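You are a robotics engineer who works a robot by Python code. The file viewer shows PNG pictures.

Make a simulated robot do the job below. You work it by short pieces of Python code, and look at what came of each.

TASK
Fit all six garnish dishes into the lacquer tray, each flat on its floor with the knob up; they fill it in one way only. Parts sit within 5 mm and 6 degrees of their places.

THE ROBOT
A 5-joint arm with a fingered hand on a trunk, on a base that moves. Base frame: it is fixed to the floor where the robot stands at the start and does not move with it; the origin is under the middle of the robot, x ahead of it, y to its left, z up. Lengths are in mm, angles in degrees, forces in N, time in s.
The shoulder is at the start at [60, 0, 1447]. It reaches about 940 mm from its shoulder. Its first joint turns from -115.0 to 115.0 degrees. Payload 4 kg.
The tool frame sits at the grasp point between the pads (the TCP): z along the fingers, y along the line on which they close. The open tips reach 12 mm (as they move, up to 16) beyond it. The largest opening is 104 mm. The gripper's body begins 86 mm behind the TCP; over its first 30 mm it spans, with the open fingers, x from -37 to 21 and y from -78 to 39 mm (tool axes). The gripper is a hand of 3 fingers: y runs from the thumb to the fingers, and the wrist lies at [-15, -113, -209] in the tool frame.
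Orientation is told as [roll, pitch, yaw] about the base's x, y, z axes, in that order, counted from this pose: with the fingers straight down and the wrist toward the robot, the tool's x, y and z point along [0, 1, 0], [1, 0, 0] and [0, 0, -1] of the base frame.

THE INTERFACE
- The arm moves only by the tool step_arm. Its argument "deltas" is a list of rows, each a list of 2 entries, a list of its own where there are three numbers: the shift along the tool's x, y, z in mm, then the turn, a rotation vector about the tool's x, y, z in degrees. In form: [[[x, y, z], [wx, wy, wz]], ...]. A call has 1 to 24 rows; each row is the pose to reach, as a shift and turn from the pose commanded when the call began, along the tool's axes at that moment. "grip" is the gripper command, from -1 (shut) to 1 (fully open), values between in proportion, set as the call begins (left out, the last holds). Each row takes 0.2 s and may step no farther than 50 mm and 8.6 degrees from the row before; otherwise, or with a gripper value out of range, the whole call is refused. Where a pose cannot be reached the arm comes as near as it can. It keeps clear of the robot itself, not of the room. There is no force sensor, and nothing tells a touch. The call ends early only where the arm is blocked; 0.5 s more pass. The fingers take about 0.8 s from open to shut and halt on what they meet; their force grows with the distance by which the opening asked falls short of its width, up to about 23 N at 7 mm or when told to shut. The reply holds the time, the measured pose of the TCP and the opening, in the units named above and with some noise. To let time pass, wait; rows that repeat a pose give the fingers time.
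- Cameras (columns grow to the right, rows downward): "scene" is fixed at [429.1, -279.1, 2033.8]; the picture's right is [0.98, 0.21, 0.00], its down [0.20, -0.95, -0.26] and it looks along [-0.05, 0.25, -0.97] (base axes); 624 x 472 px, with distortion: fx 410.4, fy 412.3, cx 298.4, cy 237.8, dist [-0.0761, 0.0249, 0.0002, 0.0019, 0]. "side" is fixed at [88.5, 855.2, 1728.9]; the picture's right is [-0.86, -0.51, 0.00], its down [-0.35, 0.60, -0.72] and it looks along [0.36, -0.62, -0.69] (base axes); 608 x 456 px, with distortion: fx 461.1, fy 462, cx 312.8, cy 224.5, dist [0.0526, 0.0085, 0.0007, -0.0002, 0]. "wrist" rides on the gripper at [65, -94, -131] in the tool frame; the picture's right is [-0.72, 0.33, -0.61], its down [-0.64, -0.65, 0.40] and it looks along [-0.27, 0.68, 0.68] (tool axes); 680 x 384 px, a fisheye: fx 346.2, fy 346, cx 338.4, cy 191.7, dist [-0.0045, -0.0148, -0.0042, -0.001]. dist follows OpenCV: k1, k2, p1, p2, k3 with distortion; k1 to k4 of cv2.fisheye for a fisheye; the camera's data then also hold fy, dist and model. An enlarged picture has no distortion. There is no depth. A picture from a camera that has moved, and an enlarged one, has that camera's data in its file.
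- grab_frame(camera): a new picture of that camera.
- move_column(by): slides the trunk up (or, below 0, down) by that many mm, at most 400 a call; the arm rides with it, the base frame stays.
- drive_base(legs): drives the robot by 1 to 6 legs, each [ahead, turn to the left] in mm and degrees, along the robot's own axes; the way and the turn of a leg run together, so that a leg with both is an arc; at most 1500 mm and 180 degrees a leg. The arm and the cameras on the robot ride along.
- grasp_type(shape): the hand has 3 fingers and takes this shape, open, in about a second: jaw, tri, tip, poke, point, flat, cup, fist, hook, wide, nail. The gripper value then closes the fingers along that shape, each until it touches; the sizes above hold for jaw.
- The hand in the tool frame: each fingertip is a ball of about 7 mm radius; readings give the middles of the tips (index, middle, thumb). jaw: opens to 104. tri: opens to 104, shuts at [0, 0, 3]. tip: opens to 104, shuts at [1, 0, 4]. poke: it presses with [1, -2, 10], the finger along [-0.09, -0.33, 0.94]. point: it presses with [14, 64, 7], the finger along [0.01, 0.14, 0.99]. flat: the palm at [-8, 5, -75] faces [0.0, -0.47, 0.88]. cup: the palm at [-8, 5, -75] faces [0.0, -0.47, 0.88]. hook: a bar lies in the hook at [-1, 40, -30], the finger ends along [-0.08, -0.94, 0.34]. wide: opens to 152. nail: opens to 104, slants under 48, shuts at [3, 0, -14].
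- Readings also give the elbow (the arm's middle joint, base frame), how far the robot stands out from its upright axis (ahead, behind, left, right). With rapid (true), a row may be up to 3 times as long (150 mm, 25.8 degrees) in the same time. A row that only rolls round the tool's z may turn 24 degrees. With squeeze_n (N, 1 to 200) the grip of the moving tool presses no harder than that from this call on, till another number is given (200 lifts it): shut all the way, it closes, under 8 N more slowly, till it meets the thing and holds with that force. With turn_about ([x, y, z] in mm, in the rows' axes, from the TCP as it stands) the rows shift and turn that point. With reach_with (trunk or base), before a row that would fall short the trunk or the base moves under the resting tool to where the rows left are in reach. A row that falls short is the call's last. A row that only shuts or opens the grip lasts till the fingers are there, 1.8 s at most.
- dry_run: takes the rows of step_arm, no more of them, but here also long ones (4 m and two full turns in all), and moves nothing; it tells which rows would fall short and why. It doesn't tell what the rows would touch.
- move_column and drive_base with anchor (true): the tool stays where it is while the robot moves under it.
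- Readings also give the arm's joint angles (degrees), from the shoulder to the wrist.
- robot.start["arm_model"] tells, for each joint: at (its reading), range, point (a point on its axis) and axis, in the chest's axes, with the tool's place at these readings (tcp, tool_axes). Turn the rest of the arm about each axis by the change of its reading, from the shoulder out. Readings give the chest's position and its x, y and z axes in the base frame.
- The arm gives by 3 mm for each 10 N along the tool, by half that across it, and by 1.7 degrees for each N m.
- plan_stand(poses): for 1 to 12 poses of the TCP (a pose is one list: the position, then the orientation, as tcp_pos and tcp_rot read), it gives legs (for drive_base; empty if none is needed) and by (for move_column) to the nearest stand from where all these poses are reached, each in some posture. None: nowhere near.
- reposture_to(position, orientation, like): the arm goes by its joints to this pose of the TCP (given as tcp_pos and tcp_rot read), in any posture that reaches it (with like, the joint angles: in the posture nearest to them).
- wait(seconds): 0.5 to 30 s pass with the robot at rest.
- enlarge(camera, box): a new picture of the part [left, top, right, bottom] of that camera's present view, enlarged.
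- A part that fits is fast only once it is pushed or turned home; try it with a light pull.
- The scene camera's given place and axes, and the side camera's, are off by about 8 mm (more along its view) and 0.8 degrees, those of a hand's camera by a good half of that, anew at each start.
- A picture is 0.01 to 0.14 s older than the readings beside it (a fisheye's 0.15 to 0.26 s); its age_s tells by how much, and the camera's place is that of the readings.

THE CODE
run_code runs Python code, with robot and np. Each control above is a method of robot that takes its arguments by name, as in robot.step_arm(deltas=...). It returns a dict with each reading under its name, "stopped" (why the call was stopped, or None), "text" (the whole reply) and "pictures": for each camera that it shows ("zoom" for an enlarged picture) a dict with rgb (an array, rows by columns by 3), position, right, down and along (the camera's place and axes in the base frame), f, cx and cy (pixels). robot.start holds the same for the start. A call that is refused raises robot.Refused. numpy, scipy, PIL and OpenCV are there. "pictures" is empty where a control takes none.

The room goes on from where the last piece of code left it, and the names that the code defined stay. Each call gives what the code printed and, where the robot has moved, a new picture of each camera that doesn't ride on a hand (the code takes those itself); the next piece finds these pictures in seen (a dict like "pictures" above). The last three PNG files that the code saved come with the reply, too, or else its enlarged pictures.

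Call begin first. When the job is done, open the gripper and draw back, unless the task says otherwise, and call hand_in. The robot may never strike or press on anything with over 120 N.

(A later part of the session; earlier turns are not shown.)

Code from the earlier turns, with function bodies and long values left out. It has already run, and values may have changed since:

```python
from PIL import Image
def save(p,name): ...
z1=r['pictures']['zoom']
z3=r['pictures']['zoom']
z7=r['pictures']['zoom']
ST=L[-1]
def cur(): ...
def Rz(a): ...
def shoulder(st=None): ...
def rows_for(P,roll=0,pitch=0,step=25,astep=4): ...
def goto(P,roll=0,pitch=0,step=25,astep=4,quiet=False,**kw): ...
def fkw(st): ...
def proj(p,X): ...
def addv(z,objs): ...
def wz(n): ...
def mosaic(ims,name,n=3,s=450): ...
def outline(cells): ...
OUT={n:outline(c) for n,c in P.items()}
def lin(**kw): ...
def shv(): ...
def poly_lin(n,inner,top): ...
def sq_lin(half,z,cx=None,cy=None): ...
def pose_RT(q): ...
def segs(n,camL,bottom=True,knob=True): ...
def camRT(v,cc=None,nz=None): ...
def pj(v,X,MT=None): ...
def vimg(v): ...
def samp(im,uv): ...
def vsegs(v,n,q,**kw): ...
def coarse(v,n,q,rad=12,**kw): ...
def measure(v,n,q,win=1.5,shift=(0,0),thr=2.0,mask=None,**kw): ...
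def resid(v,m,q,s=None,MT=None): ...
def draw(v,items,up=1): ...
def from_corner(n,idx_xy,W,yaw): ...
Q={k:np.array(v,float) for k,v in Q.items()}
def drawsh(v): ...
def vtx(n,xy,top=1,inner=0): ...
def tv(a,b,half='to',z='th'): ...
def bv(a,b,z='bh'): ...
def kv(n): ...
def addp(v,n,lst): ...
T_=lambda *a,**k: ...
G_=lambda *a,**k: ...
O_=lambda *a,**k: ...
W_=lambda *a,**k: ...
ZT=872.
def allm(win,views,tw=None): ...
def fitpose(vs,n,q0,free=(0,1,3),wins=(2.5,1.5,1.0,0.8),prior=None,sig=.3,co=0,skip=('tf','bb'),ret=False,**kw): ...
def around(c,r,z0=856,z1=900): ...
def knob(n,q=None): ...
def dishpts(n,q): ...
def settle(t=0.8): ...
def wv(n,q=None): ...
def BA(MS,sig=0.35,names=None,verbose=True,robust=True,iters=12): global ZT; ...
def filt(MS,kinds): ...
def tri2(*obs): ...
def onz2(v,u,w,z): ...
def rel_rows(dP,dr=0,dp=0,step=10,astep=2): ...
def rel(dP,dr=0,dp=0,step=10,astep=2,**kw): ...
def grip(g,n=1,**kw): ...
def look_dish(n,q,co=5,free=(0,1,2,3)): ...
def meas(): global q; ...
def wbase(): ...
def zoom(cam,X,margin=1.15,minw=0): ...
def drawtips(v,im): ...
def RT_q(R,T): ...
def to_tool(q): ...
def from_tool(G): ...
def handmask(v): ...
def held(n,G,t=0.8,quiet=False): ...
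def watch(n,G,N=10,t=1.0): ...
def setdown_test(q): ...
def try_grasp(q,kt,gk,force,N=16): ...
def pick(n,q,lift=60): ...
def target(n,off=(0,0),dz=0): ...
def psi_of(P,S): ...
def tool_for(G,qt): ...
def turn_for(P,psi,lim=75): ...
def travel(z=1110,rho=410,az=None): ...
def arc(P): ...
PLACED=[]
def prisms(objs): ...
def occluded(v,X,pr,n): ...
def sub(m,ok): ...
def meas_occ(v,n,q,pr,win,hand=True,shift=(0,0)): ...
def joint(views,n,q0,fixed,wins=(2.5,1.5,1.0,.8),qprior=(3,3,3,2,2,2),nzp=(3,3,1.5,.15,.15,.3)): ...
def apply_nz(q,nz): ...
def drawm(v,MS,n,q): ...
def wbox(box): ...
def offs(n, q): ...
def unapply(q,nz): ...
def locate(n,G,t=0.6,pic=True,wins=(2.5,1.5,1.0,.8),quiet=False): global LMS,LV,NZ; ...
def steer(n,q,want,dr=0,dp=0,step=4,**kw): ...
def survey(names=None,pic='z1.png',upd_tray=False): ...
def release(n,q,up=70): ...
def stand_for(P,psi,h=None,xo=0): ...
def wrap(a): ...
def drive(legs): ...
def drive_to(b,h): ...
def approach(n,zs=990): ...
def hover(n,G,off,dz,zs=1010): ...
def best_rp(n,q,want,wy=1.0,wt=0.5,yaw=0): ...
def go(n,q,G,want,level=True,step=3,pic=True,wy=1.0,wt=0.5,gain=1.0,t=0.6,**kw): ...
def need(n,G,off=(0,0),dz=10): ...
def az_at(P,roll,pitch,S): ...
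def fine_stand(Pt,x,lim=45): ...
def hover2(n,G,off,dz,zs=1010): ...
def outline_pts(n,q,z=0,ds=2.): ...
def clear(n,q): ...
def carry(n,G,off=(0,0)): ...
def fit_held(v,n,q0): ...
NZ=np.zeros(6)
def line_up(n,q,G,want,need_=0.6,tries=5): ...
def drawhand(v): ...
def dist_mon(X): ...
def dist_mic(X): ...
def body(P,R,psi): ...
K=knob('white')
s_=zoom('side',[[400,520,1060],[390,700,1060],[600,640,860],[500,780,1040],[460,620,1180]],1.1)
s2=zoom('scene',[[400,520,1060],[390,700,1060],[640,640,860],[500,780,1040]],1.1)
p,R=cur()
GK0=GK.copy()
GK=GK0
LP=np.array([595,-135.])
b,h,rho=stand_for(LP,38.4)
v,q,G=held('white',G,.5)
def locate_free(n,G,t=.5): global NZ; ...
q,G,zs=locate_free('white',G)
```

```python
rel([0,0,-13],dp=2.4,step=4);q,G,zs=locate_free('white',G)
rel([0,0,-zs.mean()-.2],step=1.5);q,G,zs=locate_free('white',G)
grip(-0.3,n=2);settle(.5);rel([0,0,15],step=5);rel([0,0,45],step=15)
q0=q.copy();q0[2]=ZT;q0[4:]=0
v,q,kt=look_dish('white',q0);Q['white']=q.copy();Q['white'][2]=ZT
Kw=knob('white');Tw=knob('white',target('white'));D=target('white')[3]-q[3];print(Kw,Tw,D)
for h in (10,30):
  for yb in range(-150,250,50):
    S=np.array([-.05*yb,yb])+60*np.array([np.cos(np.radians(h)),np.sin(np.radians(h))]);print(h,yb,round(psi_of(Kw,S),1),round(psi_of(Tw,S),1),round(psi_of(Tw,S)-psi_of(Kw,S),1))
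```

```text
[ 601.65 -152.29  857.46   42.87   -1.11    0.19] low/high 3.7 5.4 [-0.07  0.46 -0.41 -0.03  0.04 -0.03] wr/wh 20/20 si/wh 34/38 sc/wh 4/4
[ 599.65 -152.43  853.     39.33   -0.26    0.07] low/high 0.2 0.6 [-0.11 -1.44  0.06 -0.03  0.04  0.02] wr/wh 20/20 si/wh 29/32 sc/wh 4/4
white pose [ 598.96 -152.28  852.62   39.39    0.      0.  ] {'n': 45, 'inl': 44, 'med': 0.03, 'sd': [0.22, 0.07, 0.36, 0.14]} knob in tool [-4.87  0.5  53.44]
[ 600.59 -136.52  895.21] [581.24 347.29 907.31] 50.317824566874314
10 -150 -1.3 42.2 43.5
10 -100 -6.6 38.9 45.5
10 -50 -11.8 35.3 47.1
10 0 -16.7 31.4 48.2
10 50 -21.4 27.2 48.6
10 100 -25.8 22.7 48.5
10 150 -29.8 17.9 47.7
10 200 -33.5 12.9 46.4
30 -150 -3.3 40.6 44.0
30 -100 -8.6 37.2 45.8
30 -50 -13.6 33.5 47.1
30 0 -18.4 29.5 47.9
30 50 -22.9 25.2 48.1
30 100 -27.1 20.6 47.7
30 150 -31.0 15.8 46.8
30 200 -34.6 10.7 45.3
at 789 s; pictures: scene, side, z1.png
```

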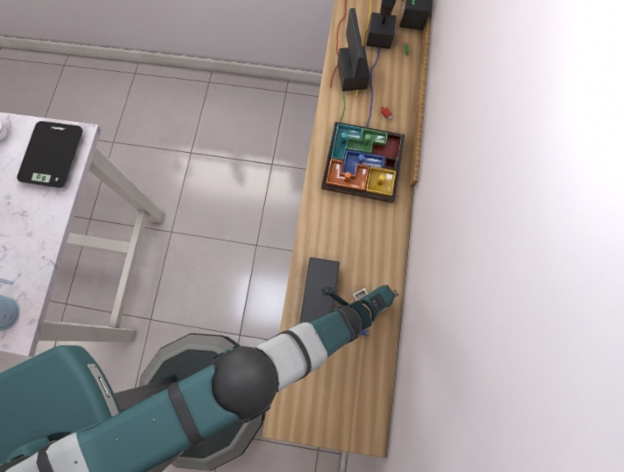

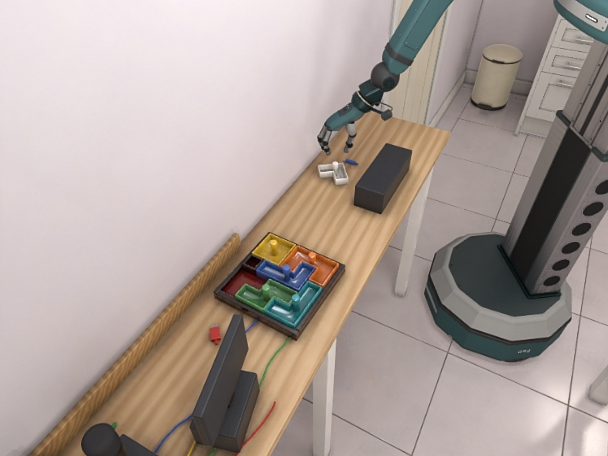

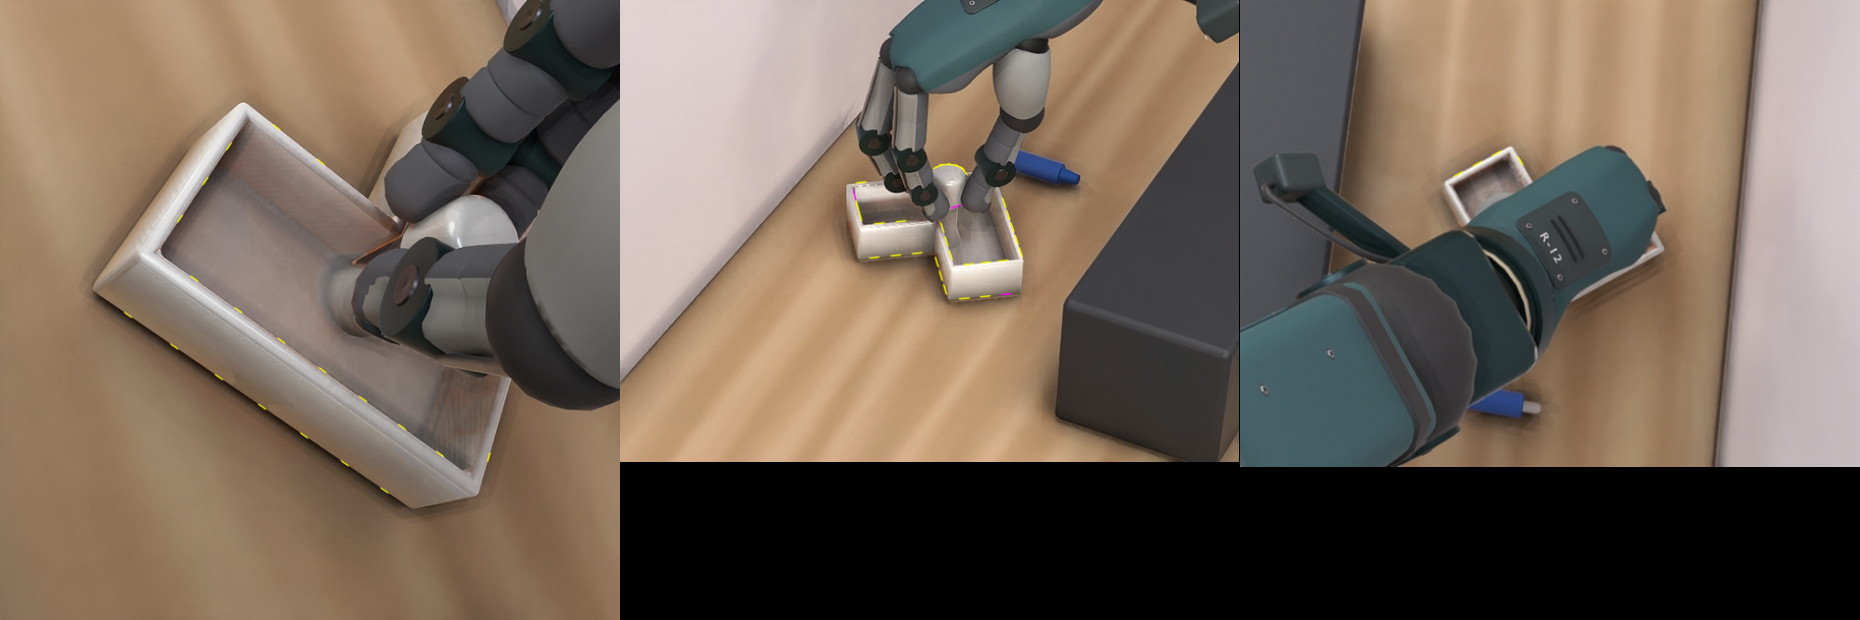

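```python
travel(z=1110,rho=410,az=ST['robot x, y, heading'][2]-45)
drive_to([-2,40],38)
approach('white')
v,q,G=pick('white',Q['white'],lift=110)
Pt,x=need('white',G);e=az_at(Pt,x[0],x[1],shoulder())-x[2];print('need',x,'err',e)
tn,d=fine_stand(Pt,x,45);print(tn,d)
S=shoulder();arc([*(S+450*np.array([np.cos(.2),np.sin(.2)])),1040])
drive([[0,tn]]+([[d,0]] if abs(d)>3 else []));v,q,G=held('white',G,0.5)
NZ=np.zeros(6)
hover2('white',G,(0,0),52)
q,G=locate('white',G,wins=(4,3,2,1.2,.8));clear('white',q);print(best_rp('white',q,(-.7,0,22)))
```

```text
at [ 499.6 -616.3 1112.3] err [-1.6 -1.1  2.3] rot [0.1, -0.4, -9.2] want [ 0.  0. -9.] q [47.1, 41.8, 138.4, -37.7, 0.2] w 34.3
base [49.0, -600.9, 94.5] clock 798.1 
base [-2.6, 32.7, 94.6] clock 801.8 
base [-0.3, 33.6, 37.9] clock 804.8 
at [ 600.3 -137.4 1050.6] err [-0.3 -0.9 -0.6] rot [0.0, 0.0, -22.0] want [  0.   0. -22.] q [59.7, 61.1, 97.8, -15.9, 0.1] w 34.3
at [ 601.1 -137.1  941.1] err [ 0.5 -0.6  0.9] rot [0.0, -0.2, -22.0] want [  0.   0. -22.] q [59.7, 78.3, 85.0, -20.5, 0.0] w 34.3
white pose [ 600.21 -151.88  853.11   39.32    0.      0.  ] {'n': 43, 'inl': 43, 'med': 0.05, 'sd': [0.13, 0.16, 0.33, 0.16]} knob in tool [ 1.1   0.75 45.58]
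white pose [ 600.86 -152.46  852.11   39.35    0.      0.  ] {'n': 43, 'inl': 41, 'med': 0.05, 'sd': [0.14, 0.17, 0.28, 0.16]} knob in tool [-2.29  2.08 11.17]
white pose [ 600.7  -152.26  853.     39.44    0.      0.  ] {'n': 42, 'inl': 41, 'med': 0.06, 'sd': [0.15, 0.18, 0.27, 0.17]} knob in tool [-3.35 -0.03 -6.61]
10.0 [[5.9, 7.6, 4.3], [-12.6, 13.4, 4.1], [0.9, -14.6, 2.8]]
white [ 599.77 -152.85  853.35   36.62   -0.43    0.32] change [-0.84 -0.59  0.25 -2.82 -0.43  0.32] 21 / 21 0.05 knob [-3.78 -0.04 -7.02] w 9.9
white [ 599.84 -152.04  962.31   37.04    0.85    0.33] change [-0.32  0.41 -0.04  0.43  1.28  0.02] 21 / 21 0.07 knob [-4.03  0.21 -7.22] w 10.3
need [-0.26  1.   30.86] err -4.51478001918063
-48.838854749922845 0
at [ 488.8  159.2 1040.7] err [ 0.8 -0.7  0.7] rot [-0.1, 0.0, 9.5] want [0.  0.  9.5] q [28.3, 56.0, 124.4, -37.4, 0.0] w 9.5
base [-1.5, 31.6, -11.5] clock 825.7 
white [ 405.7  -272.39 1004.96   18.62   -1.05    1.62] change [-0.26 -1.39  0.09 -0.23 -2.04  1.32] 24 / 24 0.04 knob [-3.63  0.18 -6.63] w 7.9
need [ 3.38 -0.   33.97] az error -3.185845029114173
at [ 579.2  351.5 1010.5] err [0.1 1.  0.5] rot [0.0, -0.1, 31.0] want [ 0.  0. 31.] q [-42.3, 69.1, 88.1, -14.3, -0.1] w 8.8
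at [577.9 350.5 953.5] err [-1.2  0.   0.7] rot [0.2, 0.0, 30.3] want [ 0.3  0.  30.5] q [-42.3, 77.8, 81.3, -16.3, 0.6] w 9.6
white off [-0.66 -0.8  52.84 -2.21 -0.75  1.49] low/high 51.4 54.5 knob [-4.1   0.5  -6.75] tcpz 953.1 nz [1.09 0.25 0.3 ] | vs wrist 0.2
      wr/tr 14/15 wr/ye 5/5 wr/gr 20/21 wr/bl 4/4 wr/wh 24/24 wr/tr 9/9 wr/te 2/2 wr/gr 19/20 wr/wh 14/14 si/wh 37/37 sc/wh 22/22
      clear {'wall': 0.2, 'block': -1.0, 'green': 1.2, 'blue': 2.5}
(array([-2.28,  1.63]), array([-1.09, -0.65, -0.24]))
at 834 s; pictures: scene, side, z1.png
```

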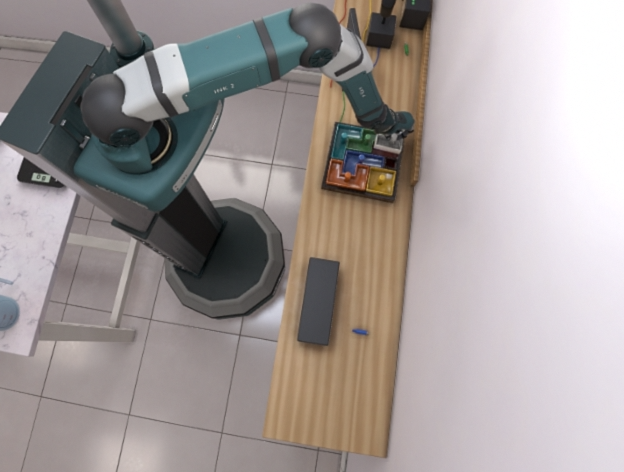

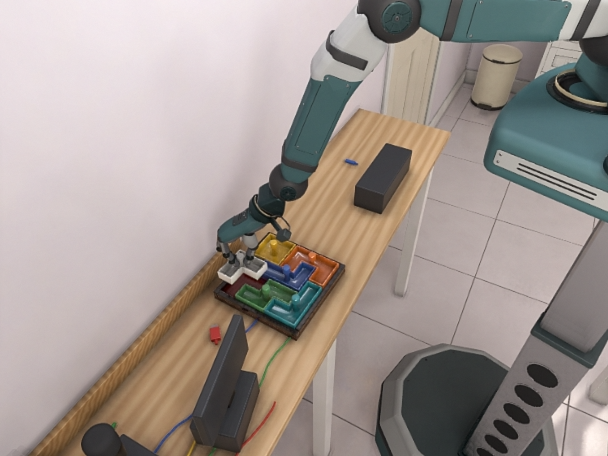

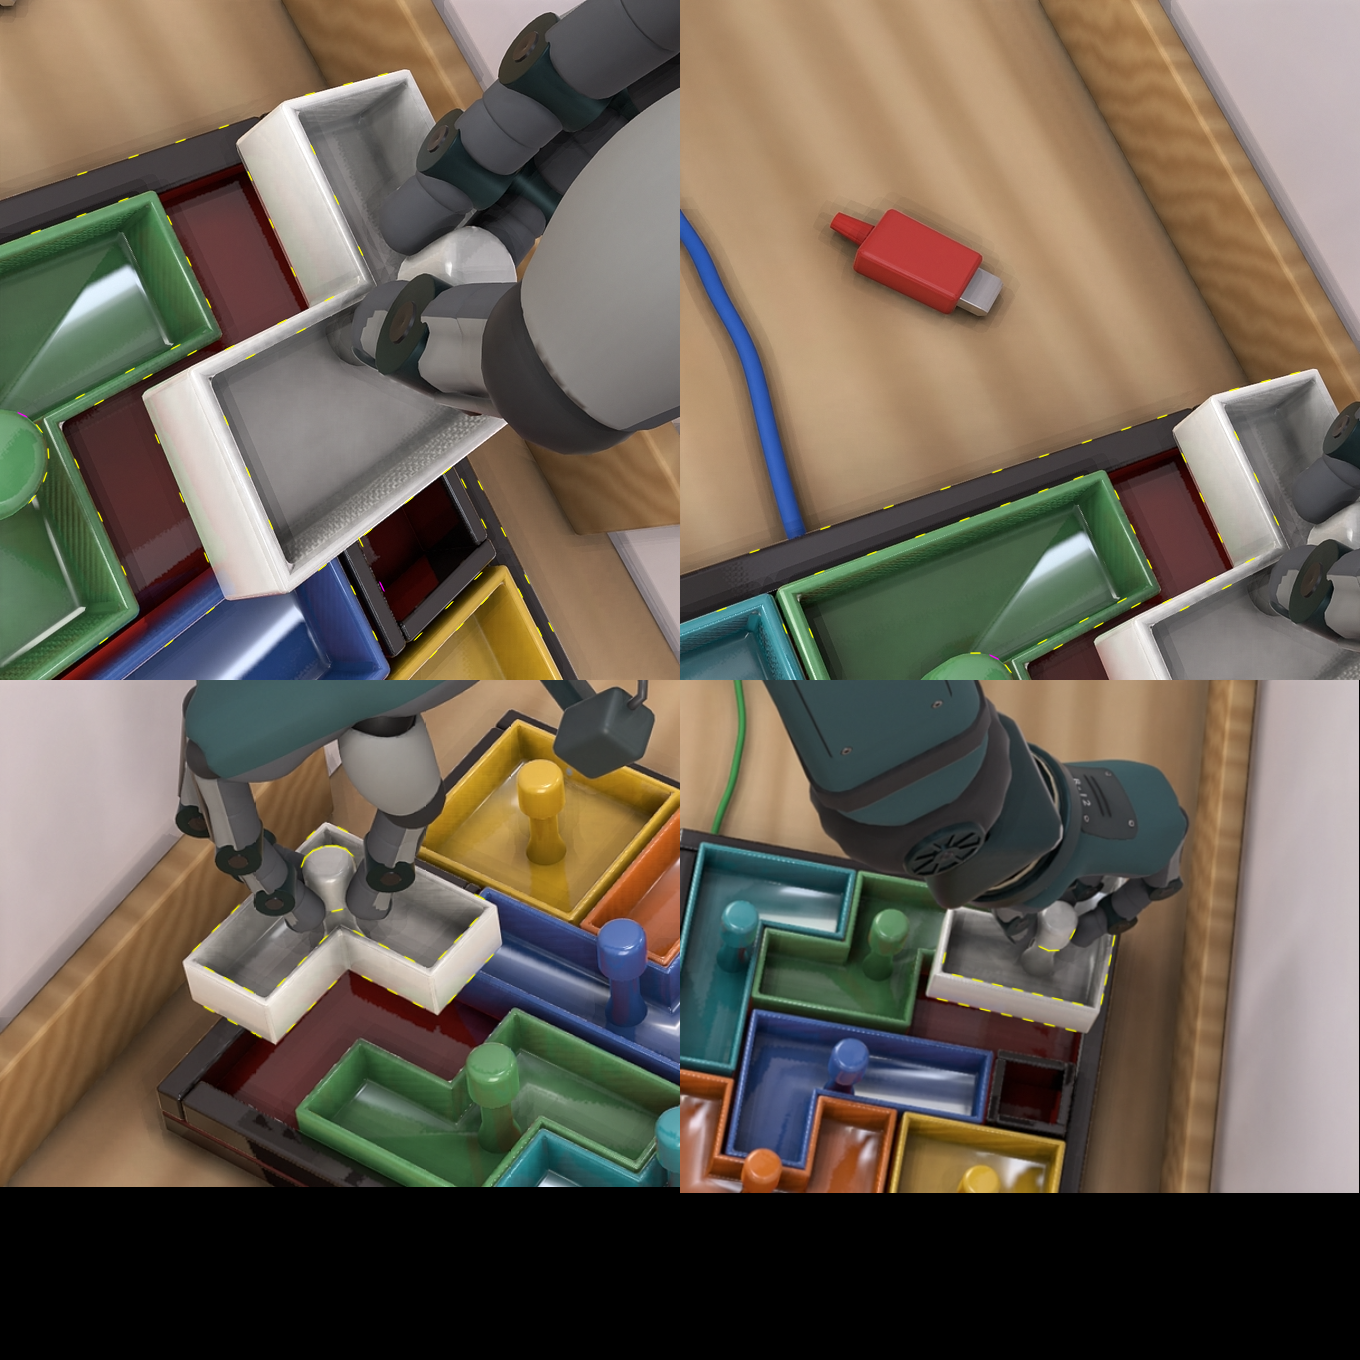

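```python
ok=False
for i in range(5):
    q,G=go('white',q,G,(-0.7,0.7,24),step=7 if i==0 else 3,t=.5,pic=False);c=clear('white',q)
    if min(v_ for k_,v_ in c.items() if k_!='wall')>=.9: ok=True;break
if ok:
    o=offs('white',q)[0]
    q,G=go('white',q,G,(o[0],o[1],16),level=False,step=4,t=.5);c=clear('white',q)
else: q,G=locate('white',G,t=0)
```

```text
roll,pitch [-2.22  1.63] left (tx,ty,yaw) [-1.05 -0.63 -0.23]
white off [ 0.23  0.84 24.06  0.97 -0.43 -1.35] low/high 22.9 25.0 knob [-4.32  0.31 -6.37] tcpz 924.5 nz [1.11 1.63 0.41] | vs wrist 0.7
      clear {'wall': -0.0, 'block': 1.7, 'green': 2.0, 'blue': 3.2}
white off [ 0.42  1.67 16.13  0.98 -0.28 -1.41] low/high 14.9 17.0 knob [-4.44  0.2  -6.43] tcpz 916.9 nz [0.   0.6  0.03] | vs wrist 1.0
      clear {'wall': -0.9, 'block': 2.5, 'green': 1.2, 'blue': 4.1}
at 837 s; pictures: scene, side, z1.png
```

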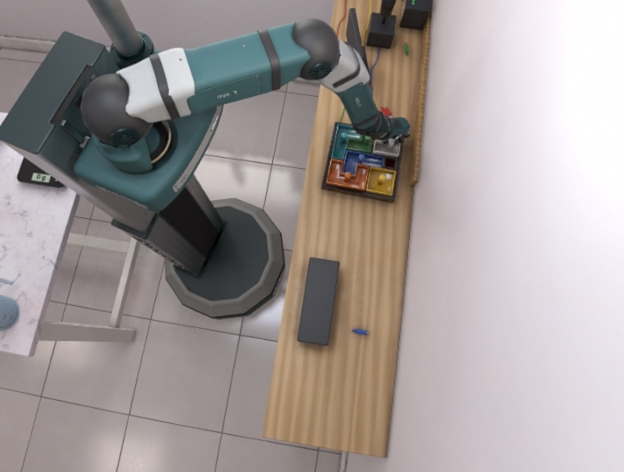

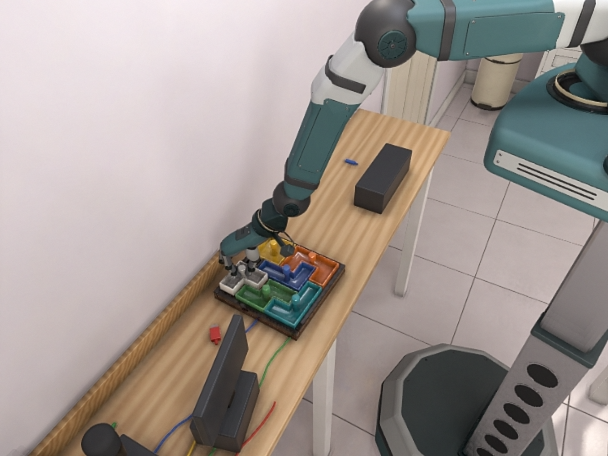

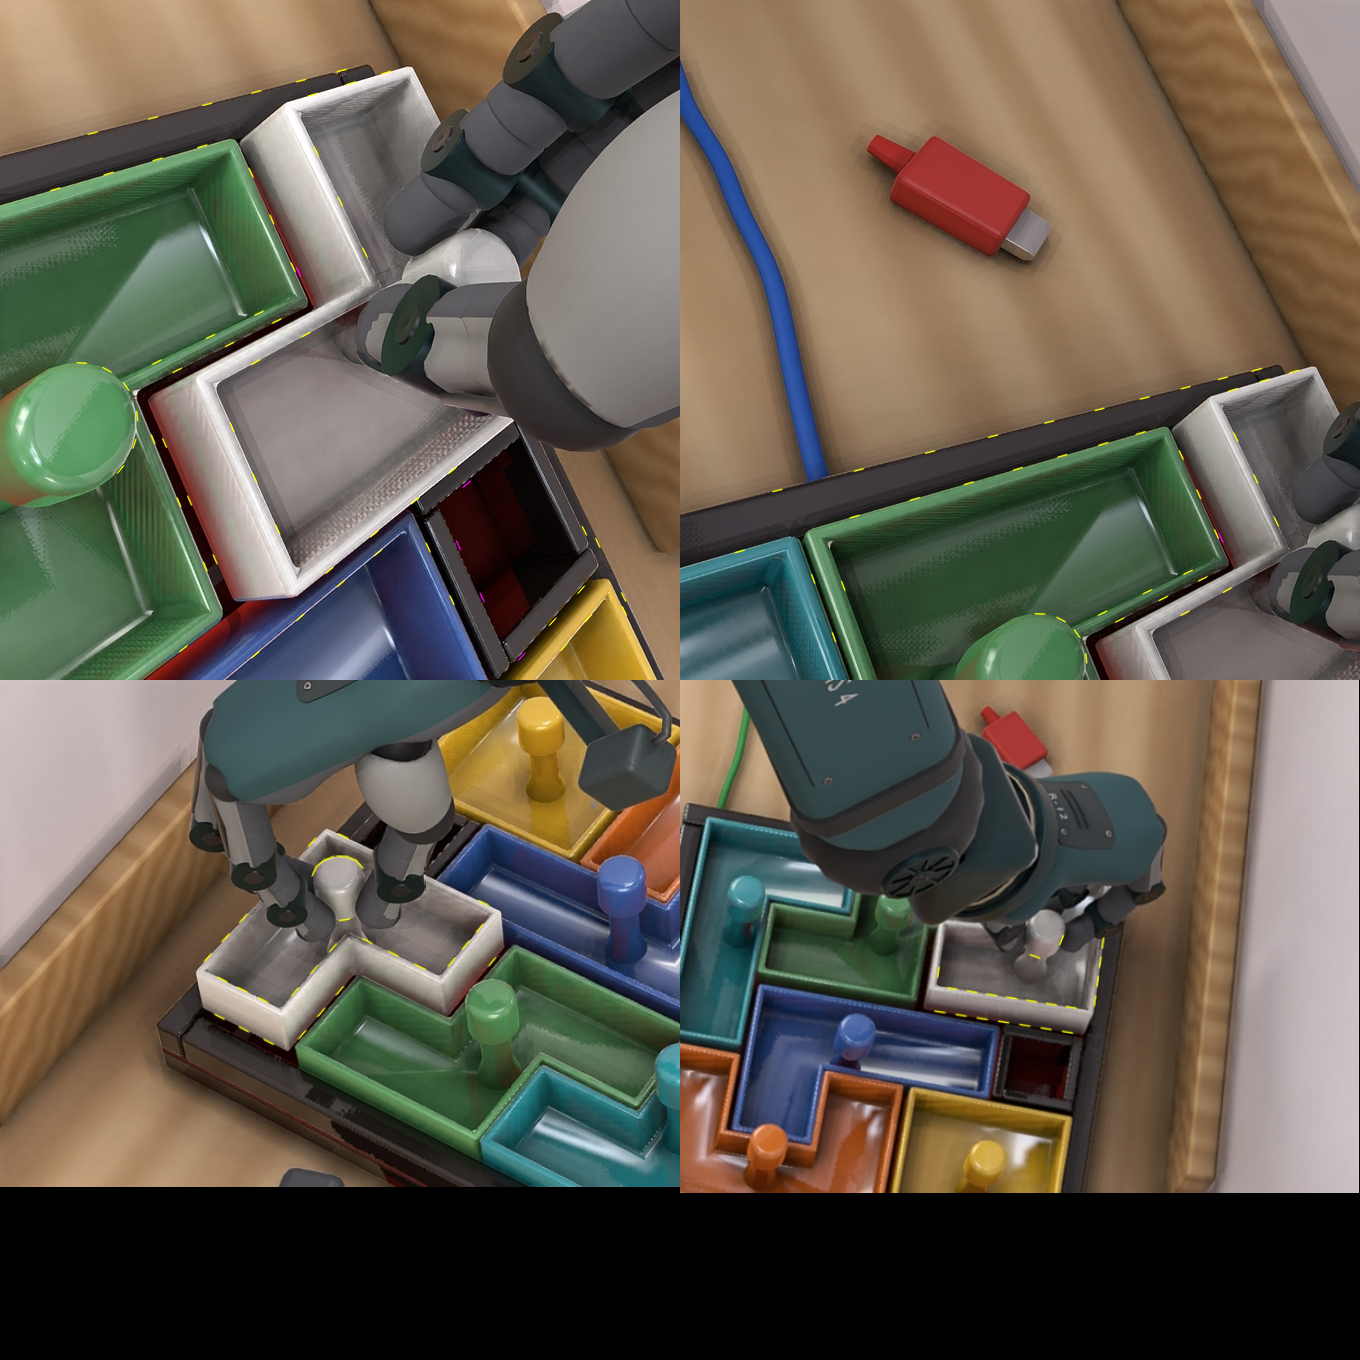

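```python
ok=False
for i in range(5):
    q,G=go('white',q,G,(-1.0,-0.4,12.5),step=2,t=.5,pic=False);c=clear('white',q)
    if c['wall']>=1.0: ok=True;break
if ok:
    o=offs('white',q)[0]
    q,G=go('white',q,G,(o[0],o[1],6),level=False,step=3,t=.5,pic=False);c=clear('white',q)
    if offs('white',q)[2]<8.5:
        q,G=go('white',q,G,(-0.3,0,0),step=2,t=.5);c=clear('white',q)
```

```text
roll,pitch [ 1.12 -1.06] left (tx,ty,yaw) [-0.24 -0.14 -0.05]
white off [-0.7  -0.98 12.32  0.31 -0.47 -0.61] low/high 11.7 12.9 knob [-4.47  0.16 -6.39] tcpz 913.5 nz [ 0.59  1.16 -0.31] | vs wrist 1.5
      clear {'wall': 1.8, 'block': -0.0, 'green': 2.1, 'blue': 1.9}
white off [-1.48 -0.52  6.06  0.35 -0.21 -0.32] low/high 5.8 6.3 knob [-4.58  0.12 -6.29] tcpz 907.7 nz [ 1.3   0.35 -0.67] | vs wrist 0.8
      clear {'wall': 1.6, 'block': 0.4, 'green': 1.2, 'blue': 2.4}
   roll,pitch [ 0.42 -0.16] left (tx,ty,yaw) [-0.08 -0.05 -0.02]
white off [-0.49 -0.33 -0.06  0.12 -0.04 -0.12] low/high -0.2 0.0 knob [-4.66  0.03 -6.58] tcpz 901.2 nz [ 2.17  1.15 -0.56] | vs wrist 0.8
      clear {'wall': 1.6, 'block': 0.6, 'green': 2.4, 'blue': 2.6}
at 842 s; pictures: scene, side, z1.png
```

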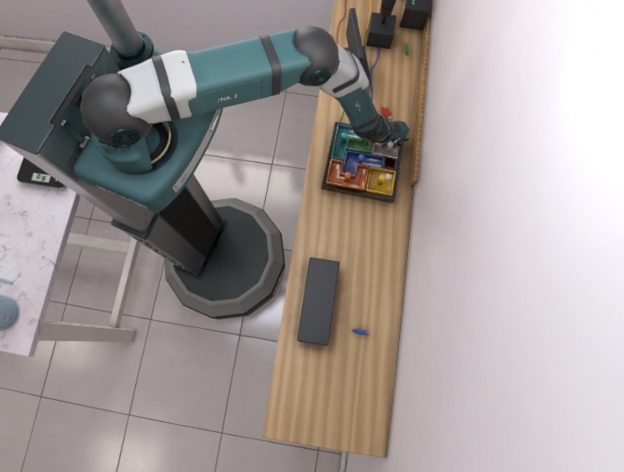

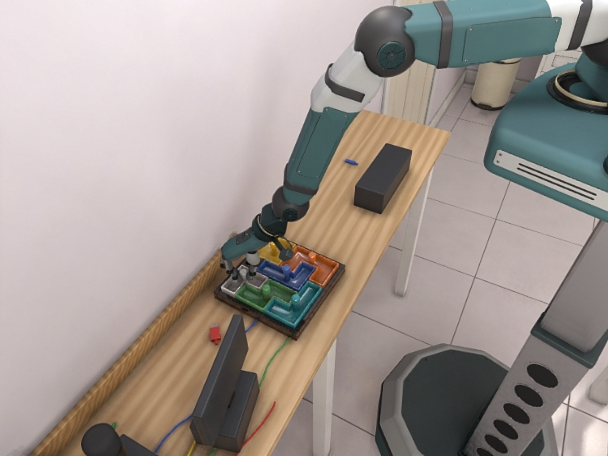

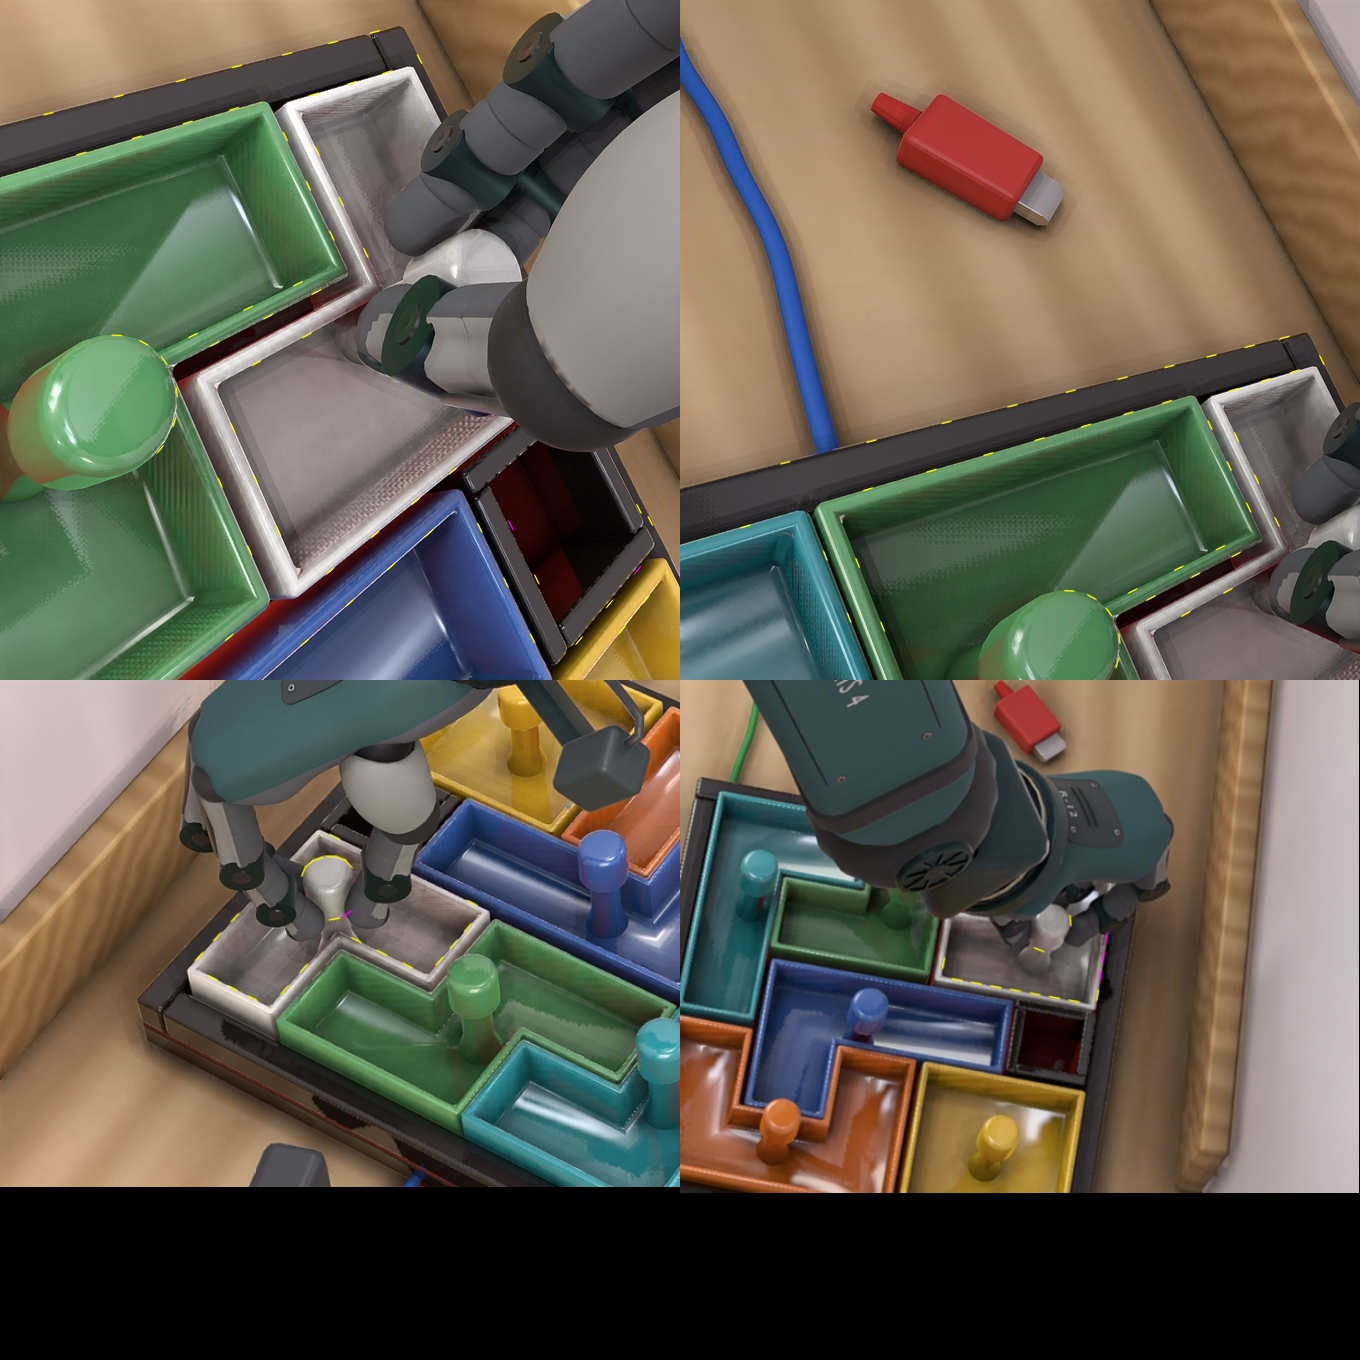

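```python
release('white',q)
travel(z=1110,rho=400,az=-55)
grip(1,n=2,squeeze_n=200);settle(3)
survey(pic='z1.png')
for n in PLACED:
    o=offs(n,Q[n])[0];print(n,'dist %.1f mm, yaw %.1f, tilt %.1f, height %.1f'%(np.hypot(*o[:2]),o[3],np.hypot(*o[4:]),o[2]))
a1=robot.enlarge(camera='scene',box=[320,0,450,100])['pictures']['zoom'];a2=robot.enlarge(camera='scene',box=[270,310,400,440])['pictures']['zoom'];a3=robot.enlarge(camera='scene',box=[300,100,430,230])['pictures']['zoom']
mosaic([z7['rgb'],z3['rgb'],z1['rgb'],a1['rgb'],a2['rgb'],a3['rgb']],'z2.png',3,560)
print(ST['text'])
```

```text
at [ 286.2 -310.4 1110.1] err [-0.5 -2.5  0.1] rot [-0.3, -0.3, -57.2] want [  0.    0.  -57.2] q [46.2, 41.9, 138.8, -38.1, -0.6] w 29.7
tray moved [-0.03 -0.08 -0.02] 136/142
teal off [-1.4   1.27  0.18 -0.03  0.16  0.36] low/high -0.1 0.5 84/91
yellow off [ 1.09 -1.43 -0.03 -0.01  0.16  0.05] low/high -0.2 0.1 78/82
orange off [-0.78 -1.49  0.01  0.01  0.08  0.05] low/high -0.1 0.1 94/98
green off [-1.86  1.47  0.01  0.07  0.17  0.05] low/high -0.1 0.1 82/84
blue off [ 0.27 -2.24  0.13  0.35  0.17  0.15] low/high -0.1 0.3 83/87
white off [-0.58 -0.33 -0.21 -0.1   0.05  0.14] low/high -0.3 -0.1 66/76
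teal dist 1.9 mm, yaw -0.0, tilt 0.4, height 0.2
yellow dist 1.8 mm, yaw -0.0, tilt 0.2, height -0.0
orange dist 1.7 mm, yaw 0.0, tilt 0.1, height 0.0
green dist 2.4 mm, yaw 0.1, tilt 0.2, height 0.0
blue dist 2.3 mm, yaw 0.4, tilt 0.2, height 0.1
white dist 0.7 mm, yaw -0.1, tilt 0.2, height -0.2
clock: 863.9
tcp_pos: [286.0, -310.3, 1110.0]
tcp_rot: [-0.3, -0.3, -57.2]
grip_width: 95.8
shape: jaw
fingertips: [[5.0, 58.8, 2.5], [-11.1, 58.5, 4.4], [0.4, -58.8, 2.6]]
joint angles: [46.2, 41.9, 0.0, 138.8, 0.0, -38.1, -0.6]
elbow: [194.0, -192.3, 1673.7]
trunk travel left (down, up): [-960.0, 30.0]
robot x, y, heading: [-1.5, 31.6, -11.4]
stands out: [405.0, 286.0, 326.0, 348.0]
chest position: [-0.3, 32.3, 1446.6]
chest axes: [[0.9802, -0.198, 0.0], [0.198, 0.9802, 0.0], [0.0, 0.0, 1.0]]
at 868 s; pictures: scene, side, z1.png, z2.png
```

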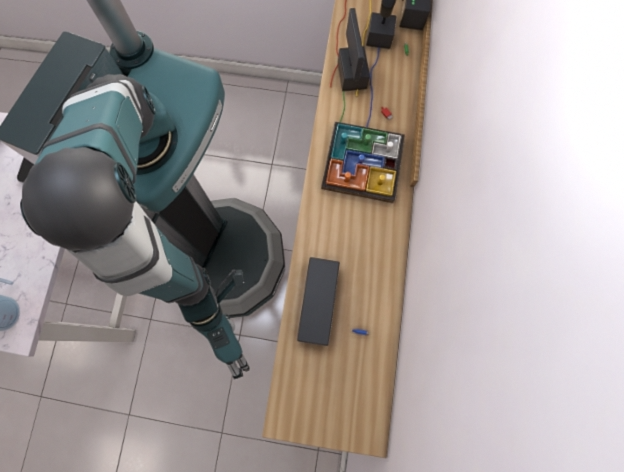

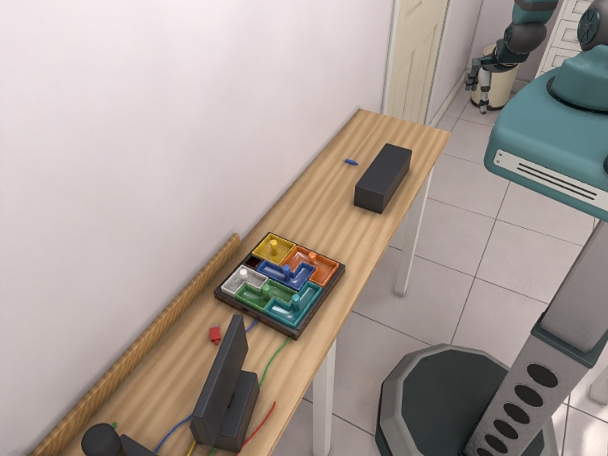

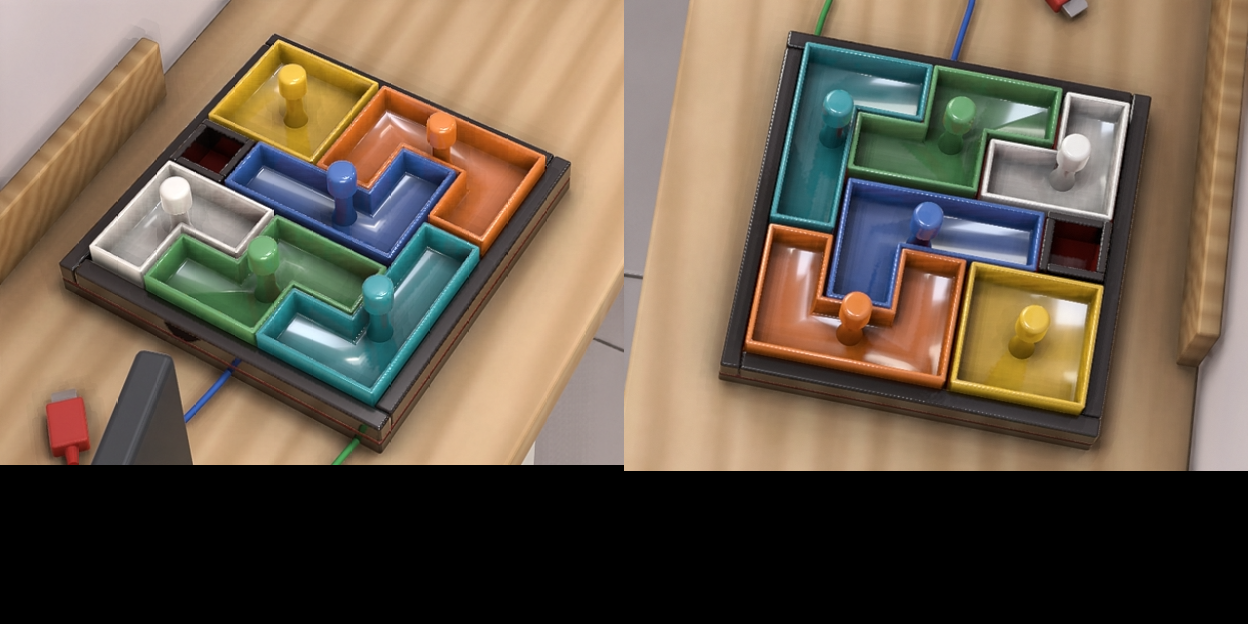

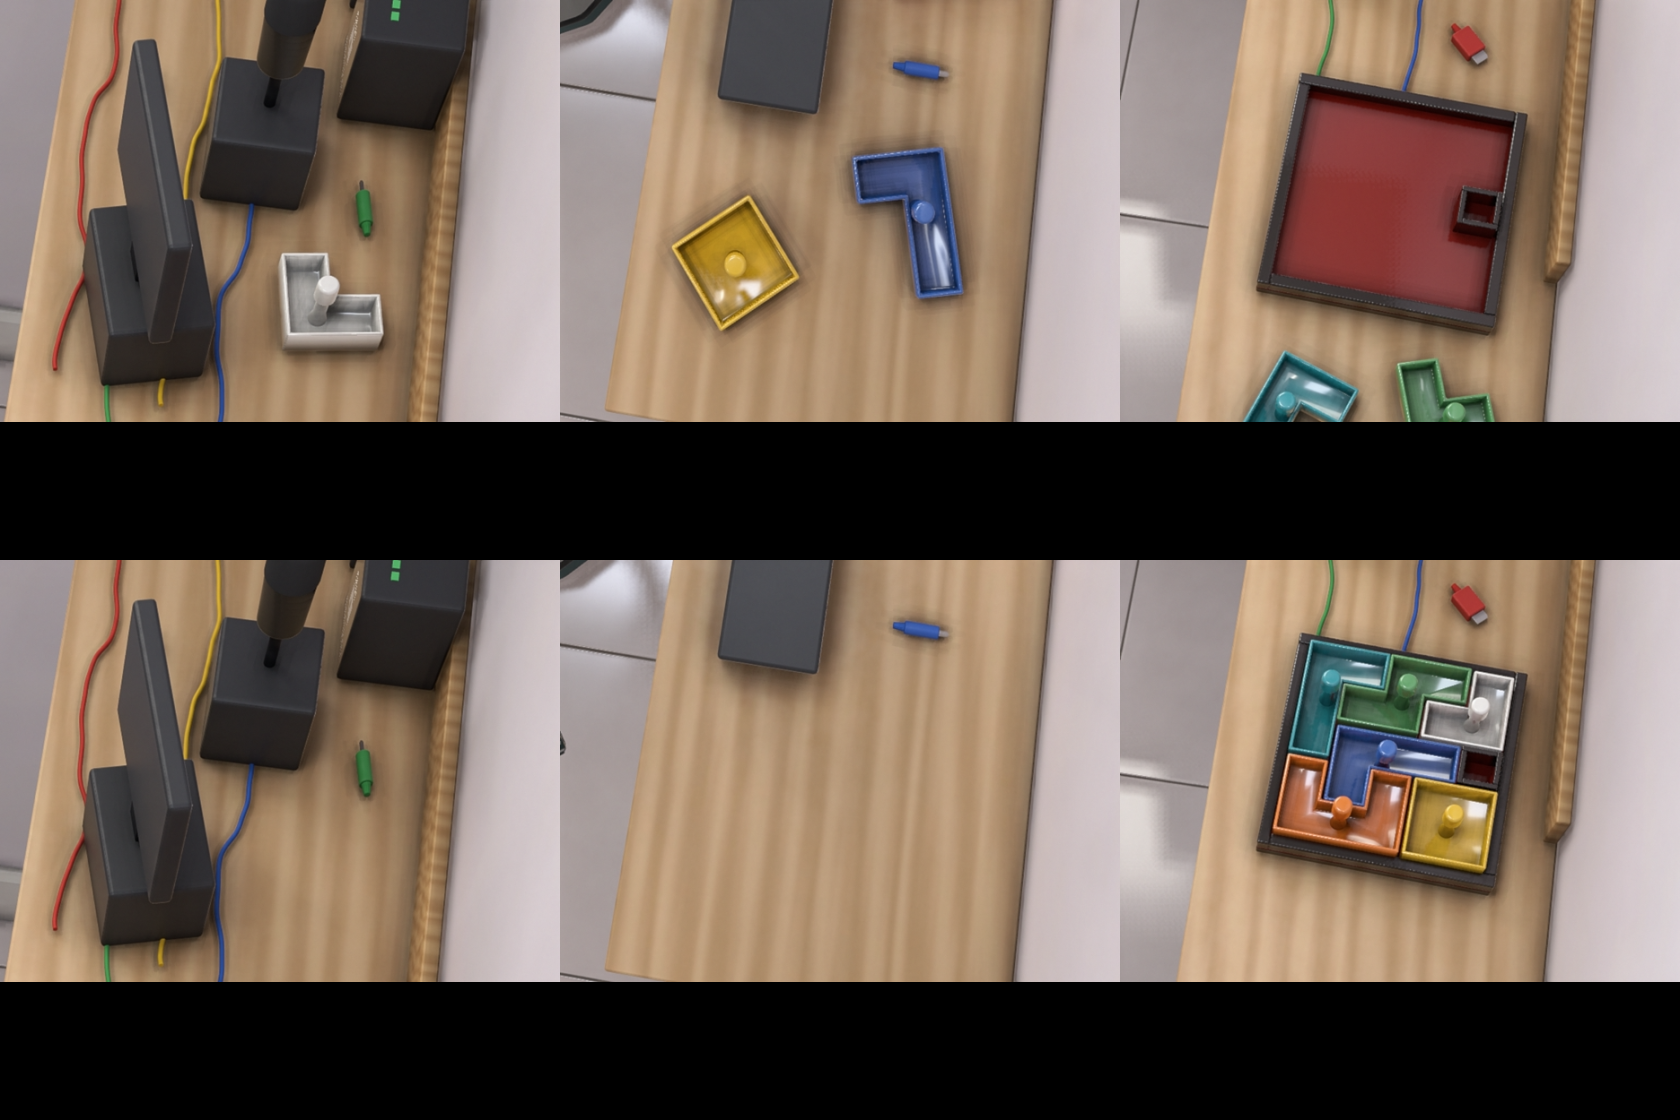

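Request:
hand_in()

```text
Handed in.
```

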